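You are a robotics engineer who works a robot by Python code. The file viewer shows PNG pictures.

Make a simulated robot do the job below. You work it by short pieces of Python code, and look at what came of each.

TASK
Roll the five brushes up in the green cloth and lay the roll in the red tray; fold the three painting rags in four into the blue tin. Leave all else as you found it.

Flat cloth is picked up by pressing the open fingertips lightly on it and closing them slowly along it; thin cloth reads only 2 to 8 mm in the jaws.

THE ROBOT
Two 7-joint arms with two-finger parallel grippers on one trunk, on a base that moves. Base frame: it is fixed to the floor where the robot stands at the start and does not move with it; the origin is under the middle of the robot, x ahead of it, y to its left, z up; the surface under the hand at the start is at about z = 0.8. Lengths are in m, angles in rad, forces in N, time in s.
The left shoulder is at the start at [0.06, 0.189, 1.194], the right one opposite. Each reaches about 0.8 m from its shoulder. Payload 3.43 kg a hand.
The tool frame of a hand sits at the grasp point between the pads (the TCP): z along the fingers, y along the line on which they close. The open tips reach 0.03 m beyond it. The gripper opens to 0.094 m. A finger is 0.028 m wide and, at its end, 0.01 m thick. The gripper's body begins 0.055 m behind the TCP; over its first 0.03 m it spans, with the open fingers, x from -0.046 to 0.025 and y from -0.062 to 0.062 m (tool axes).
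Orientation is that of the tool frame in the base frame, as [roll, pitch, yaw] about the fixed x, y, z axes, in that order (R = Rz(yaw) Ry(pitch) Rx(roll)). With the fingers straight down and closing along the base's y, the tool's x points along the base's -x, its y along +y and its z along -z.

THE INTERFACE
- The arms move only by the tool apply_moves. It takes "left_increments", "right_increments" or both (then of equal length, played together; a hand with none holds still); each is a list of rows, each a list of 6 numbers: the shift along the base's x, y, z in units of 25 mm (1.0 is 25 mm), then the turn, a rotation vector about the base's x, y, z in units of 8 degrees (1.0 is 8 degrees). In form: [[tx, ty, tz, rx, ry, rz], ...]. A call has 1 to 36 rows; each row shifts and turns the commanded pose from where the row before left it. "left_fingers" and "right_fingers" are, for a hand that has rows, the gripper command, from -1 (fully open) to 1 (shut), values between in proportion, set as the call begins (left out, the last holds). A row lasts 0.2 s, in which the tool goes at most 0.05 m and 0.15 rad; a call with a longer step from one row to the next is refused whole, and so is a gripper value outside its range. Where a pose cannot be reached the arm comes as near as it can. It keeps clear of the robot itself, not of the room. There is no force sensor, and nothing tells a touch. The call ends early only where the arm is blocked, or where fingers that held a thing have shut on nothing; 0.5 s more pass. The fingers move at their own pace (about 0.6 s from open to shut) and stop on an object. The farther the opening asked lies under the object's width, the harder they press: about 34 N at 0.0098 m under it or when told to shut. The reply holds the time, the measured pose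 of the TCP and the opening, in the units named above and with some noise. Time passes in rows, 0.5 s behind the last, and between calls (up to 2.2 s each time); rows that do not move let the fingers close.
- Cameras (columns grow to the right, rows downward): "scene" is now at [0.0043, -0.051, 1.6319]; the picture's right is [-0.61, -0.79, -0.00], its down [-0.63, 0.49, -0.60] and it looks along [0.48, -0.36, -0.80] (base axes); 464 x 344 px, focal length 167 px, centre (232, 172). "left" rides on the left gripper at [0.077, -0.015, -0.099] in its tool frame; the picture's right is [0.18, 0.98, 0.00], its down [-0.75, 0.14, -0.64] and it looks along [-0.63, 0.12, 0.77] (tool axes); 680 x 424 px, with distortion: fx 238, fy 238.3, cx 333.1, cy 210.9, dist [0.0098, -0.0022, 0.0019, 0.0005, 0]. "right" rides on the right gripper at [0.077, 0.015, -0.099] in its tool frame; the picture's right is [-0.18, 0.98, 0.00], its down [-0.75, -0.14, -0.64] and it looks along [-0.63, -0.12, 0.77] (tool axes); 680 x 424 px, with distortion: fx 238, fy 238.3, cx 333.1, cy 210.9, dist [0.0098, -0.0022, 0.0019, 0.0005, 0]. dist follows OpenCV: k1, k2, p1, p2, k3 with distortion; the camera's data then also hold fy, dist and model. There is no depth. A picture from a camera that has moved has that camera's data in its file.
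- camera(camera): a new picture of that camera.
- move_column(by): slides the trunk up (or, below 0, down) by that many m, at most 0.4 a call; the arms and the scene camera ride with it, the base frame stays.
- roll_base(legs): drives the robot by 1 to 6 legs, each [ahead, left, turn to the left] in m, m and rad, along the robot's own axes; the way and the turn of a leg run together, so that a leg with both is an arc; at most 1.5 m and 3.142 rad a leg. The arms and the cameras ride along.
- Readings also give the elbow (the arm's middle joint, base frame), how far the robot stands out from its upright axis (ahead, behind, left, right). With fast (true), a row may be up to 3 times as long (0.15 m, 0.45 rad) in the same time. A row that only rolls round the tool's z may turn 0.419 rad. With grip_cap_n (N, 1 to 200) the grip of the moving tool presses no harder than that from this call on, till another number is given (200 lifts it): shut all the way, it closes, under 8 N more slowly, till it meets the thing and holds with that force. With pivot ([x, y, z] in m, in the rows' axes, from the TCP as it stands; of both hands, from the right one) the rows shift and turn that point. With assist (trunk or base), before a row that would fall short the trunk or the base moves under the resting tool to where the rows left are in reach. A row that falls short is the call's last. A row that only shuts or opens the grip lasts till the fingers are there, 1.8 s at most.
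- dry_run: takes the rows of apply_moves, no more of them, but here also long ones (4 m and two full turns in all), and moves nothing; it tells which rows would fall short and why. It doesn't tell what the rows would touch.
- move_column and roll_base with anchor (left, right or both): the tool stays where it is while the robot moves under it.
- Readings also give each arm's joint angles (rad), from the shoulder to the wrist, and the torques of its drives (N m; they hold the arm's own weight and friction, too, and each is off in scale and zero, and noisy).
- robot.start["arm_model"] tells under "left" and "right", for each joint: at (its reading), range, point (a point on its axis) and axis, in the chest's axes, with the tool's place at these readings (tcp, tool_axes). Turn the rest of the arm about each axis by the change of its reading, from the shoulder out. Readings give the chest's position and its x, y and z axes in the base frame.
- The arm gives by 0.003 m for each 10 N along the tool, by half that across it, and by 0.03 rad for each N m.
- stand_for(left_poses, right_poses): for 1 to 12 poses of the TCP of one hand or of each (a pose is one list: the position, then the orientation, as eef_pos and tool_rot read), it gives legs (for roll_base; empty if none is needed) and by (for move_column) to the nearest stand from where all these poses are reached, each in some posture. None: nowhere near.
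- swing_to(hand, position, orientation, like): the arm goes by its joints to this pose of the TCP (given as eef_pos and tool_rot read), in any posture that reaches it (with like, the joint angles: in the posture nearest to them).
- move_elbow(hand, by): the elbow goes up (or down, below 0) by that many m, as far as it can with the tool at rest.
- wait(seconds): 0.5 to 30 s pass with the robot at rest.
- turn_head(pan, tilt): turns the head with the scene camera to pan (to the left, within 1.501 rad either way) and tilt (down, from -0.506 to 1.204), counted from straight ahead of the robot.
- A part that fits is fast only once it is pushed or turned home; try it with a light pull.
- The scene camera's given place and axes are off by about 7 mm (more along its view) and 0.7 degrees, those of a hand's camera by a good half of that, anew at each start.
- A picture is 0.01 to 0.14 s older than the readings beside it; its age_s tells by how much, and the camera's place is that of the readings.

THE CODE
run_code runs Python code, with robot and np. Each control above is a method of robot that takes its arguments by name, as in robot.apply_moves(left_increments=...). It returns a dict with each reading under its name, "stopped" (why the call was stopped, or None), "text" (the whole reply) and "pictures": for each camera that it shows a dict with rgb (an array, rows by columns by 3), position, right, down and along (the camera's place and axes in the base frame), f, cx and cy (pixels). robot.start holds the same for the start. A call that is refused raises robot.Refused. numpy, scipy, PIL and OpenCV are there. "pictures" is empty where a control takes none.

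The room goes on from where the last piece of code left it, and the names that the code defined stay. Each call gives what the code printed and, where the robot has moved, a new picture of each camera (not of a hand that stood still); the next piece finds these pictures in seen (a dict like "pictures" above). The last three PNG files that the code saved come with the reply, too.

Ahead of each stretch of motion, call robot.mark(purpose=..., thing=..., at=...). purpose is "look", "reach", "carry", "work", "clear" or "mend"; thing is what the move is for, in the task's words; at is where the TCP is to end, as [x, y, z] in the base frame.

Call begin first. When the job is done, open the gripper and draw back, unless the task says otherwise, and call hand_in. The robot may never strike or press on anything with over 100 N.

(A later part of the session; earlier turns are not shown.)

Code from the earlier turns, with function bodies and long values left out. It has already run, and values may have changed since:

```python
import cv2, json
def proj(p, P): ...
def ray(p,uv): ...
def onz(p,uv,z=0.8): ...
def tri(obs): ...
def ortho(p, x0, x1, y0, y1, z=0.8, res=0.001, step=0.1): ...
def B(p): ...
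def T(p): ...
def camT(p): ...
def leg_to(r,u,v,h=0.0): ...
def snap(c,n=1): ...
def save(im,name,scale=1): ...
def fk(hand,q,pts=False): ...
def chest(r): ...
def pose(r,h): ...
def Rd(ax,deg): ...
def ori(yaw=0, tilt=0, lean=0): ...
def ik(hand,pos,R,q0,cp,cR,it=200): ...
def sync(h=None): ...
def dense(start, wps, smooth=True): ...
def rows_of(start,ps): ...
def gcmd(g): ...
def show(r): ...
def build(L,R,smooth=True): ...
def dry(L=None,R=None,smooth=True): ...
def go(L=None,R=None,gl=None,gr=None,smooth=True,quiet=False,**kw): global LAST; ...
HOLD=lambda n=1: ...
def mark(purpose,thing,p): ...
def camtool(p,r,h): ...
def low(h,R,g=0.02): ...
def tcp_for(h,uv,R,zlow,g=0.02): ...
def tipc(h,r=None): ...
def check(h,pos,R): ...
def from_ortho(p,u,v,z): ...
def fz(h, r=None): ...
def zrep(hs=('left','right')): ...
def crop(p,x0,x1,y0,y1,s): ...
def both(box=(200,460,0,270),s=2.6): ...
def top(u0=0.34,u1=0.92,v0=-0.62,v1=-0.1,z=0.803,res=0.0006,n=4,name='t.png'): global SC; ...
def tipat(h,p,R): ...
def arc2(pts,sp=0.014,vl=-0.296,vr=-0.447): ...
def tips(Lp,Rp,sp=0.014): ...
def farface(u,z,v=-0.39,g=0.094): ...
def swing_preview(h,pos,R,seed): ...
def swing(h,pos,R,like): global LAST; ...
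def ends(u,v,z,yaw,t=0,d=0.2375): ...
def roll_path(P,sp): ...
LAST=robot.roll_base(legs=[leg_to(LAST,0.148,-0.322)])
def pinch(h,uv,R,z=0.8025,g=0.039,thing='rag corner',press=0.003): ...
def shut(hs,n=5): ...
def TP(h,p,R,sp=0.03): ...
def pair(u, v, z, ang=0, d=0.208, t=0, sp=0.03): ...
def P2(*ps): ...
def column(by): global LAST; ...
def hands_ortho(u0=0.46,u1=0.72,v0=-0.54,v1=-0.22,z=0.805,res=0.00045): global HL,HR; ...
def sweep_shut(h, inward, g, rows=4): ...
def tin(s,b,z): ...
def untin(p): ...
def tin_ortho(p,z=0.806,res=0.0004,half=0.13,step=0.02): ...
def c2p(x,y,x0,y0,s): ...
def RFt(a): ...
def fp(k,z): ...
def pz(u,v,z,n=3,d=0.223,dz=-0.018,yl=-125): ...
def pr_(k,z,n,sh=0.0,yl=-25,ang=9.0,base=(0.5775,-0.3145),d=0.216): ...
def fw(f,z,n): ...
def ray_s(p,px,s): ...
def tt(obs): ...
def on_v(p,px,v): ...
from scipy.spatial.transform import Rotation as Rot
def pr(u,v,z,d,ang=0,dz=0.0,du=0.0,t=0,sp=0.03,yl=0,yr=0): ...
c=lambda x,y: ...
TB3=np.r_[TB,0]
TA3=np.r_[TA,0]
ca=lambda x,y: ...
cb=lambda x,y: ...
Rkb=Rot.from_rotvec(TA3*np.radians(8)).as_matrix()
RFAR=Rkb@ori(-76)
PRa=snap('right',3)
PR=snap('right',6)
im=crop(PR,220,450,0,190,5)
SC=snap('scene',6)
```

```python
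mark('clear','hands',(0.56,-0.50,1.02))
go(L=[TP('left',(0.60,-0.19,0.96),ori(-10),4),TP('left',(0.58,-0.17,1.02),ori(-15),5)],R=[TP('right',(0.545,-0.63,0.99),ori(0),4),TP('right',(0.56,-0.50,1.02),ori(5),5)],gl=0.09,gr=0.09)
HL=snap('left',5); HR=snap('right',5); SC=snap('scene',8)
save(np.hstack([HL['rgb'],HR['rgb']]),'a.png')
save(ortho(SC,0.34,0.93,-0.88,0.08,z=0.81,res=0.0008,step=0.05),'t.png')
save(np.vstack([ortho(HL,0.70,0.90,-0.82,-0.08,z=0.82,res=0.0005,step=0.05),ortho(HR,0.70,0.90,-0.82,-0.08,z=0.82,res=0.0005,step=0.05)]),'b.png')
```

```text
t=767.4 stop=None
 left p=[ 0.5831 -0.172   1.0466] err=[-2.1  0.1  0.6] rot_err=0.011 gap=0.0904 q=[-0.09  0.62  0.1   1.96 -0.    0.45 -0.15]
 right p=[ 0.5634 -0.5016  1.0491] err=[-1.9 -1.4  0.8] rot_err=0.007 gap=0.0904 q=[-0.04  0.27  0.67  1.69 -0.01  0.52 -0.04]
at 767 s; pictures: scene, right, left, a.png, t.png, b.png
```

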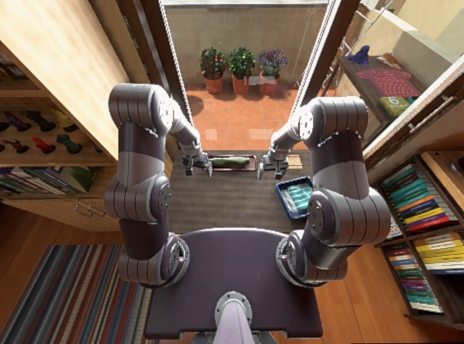

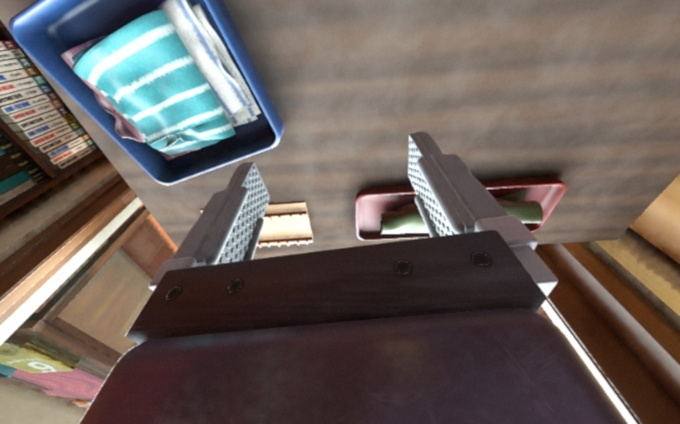

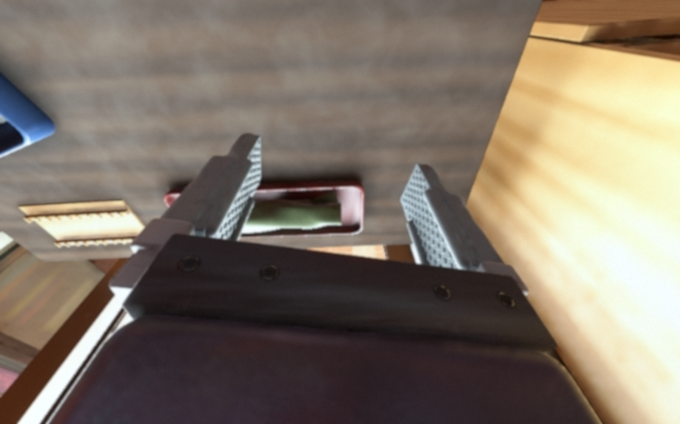

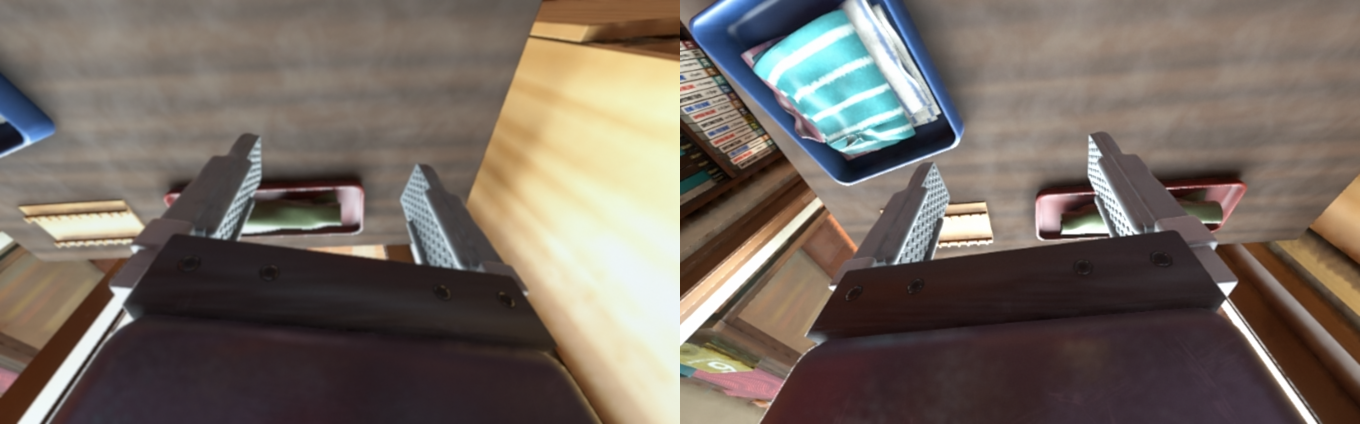

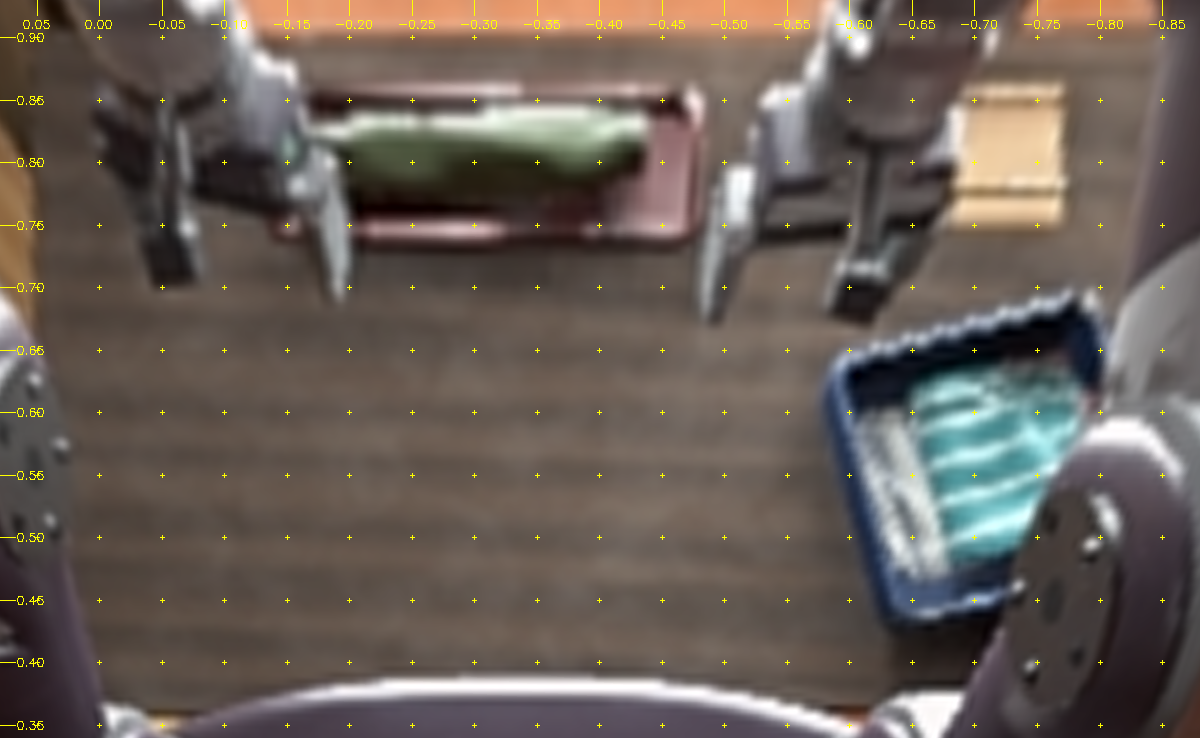

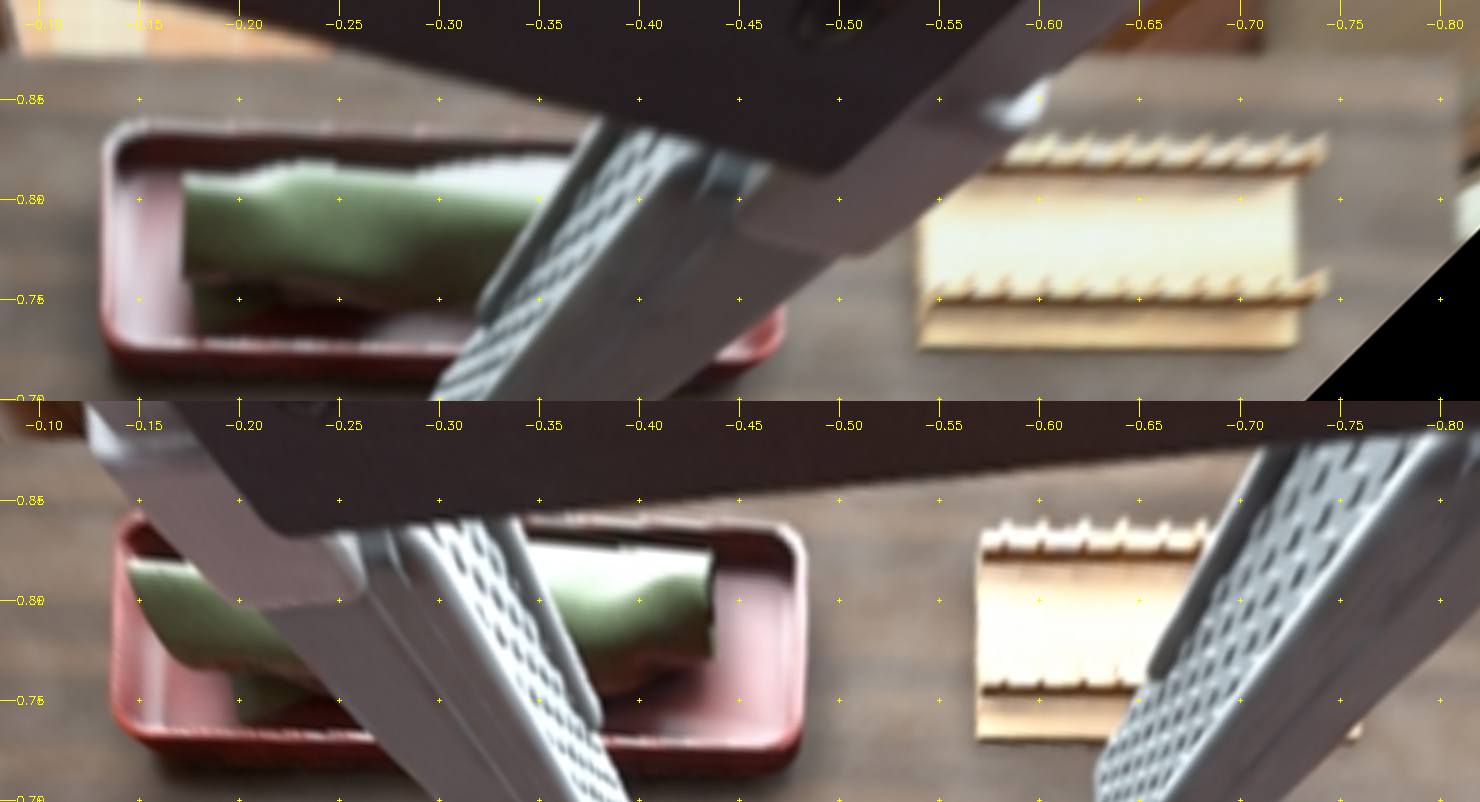

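Request:
hand_in()

```text
Handed in.
```

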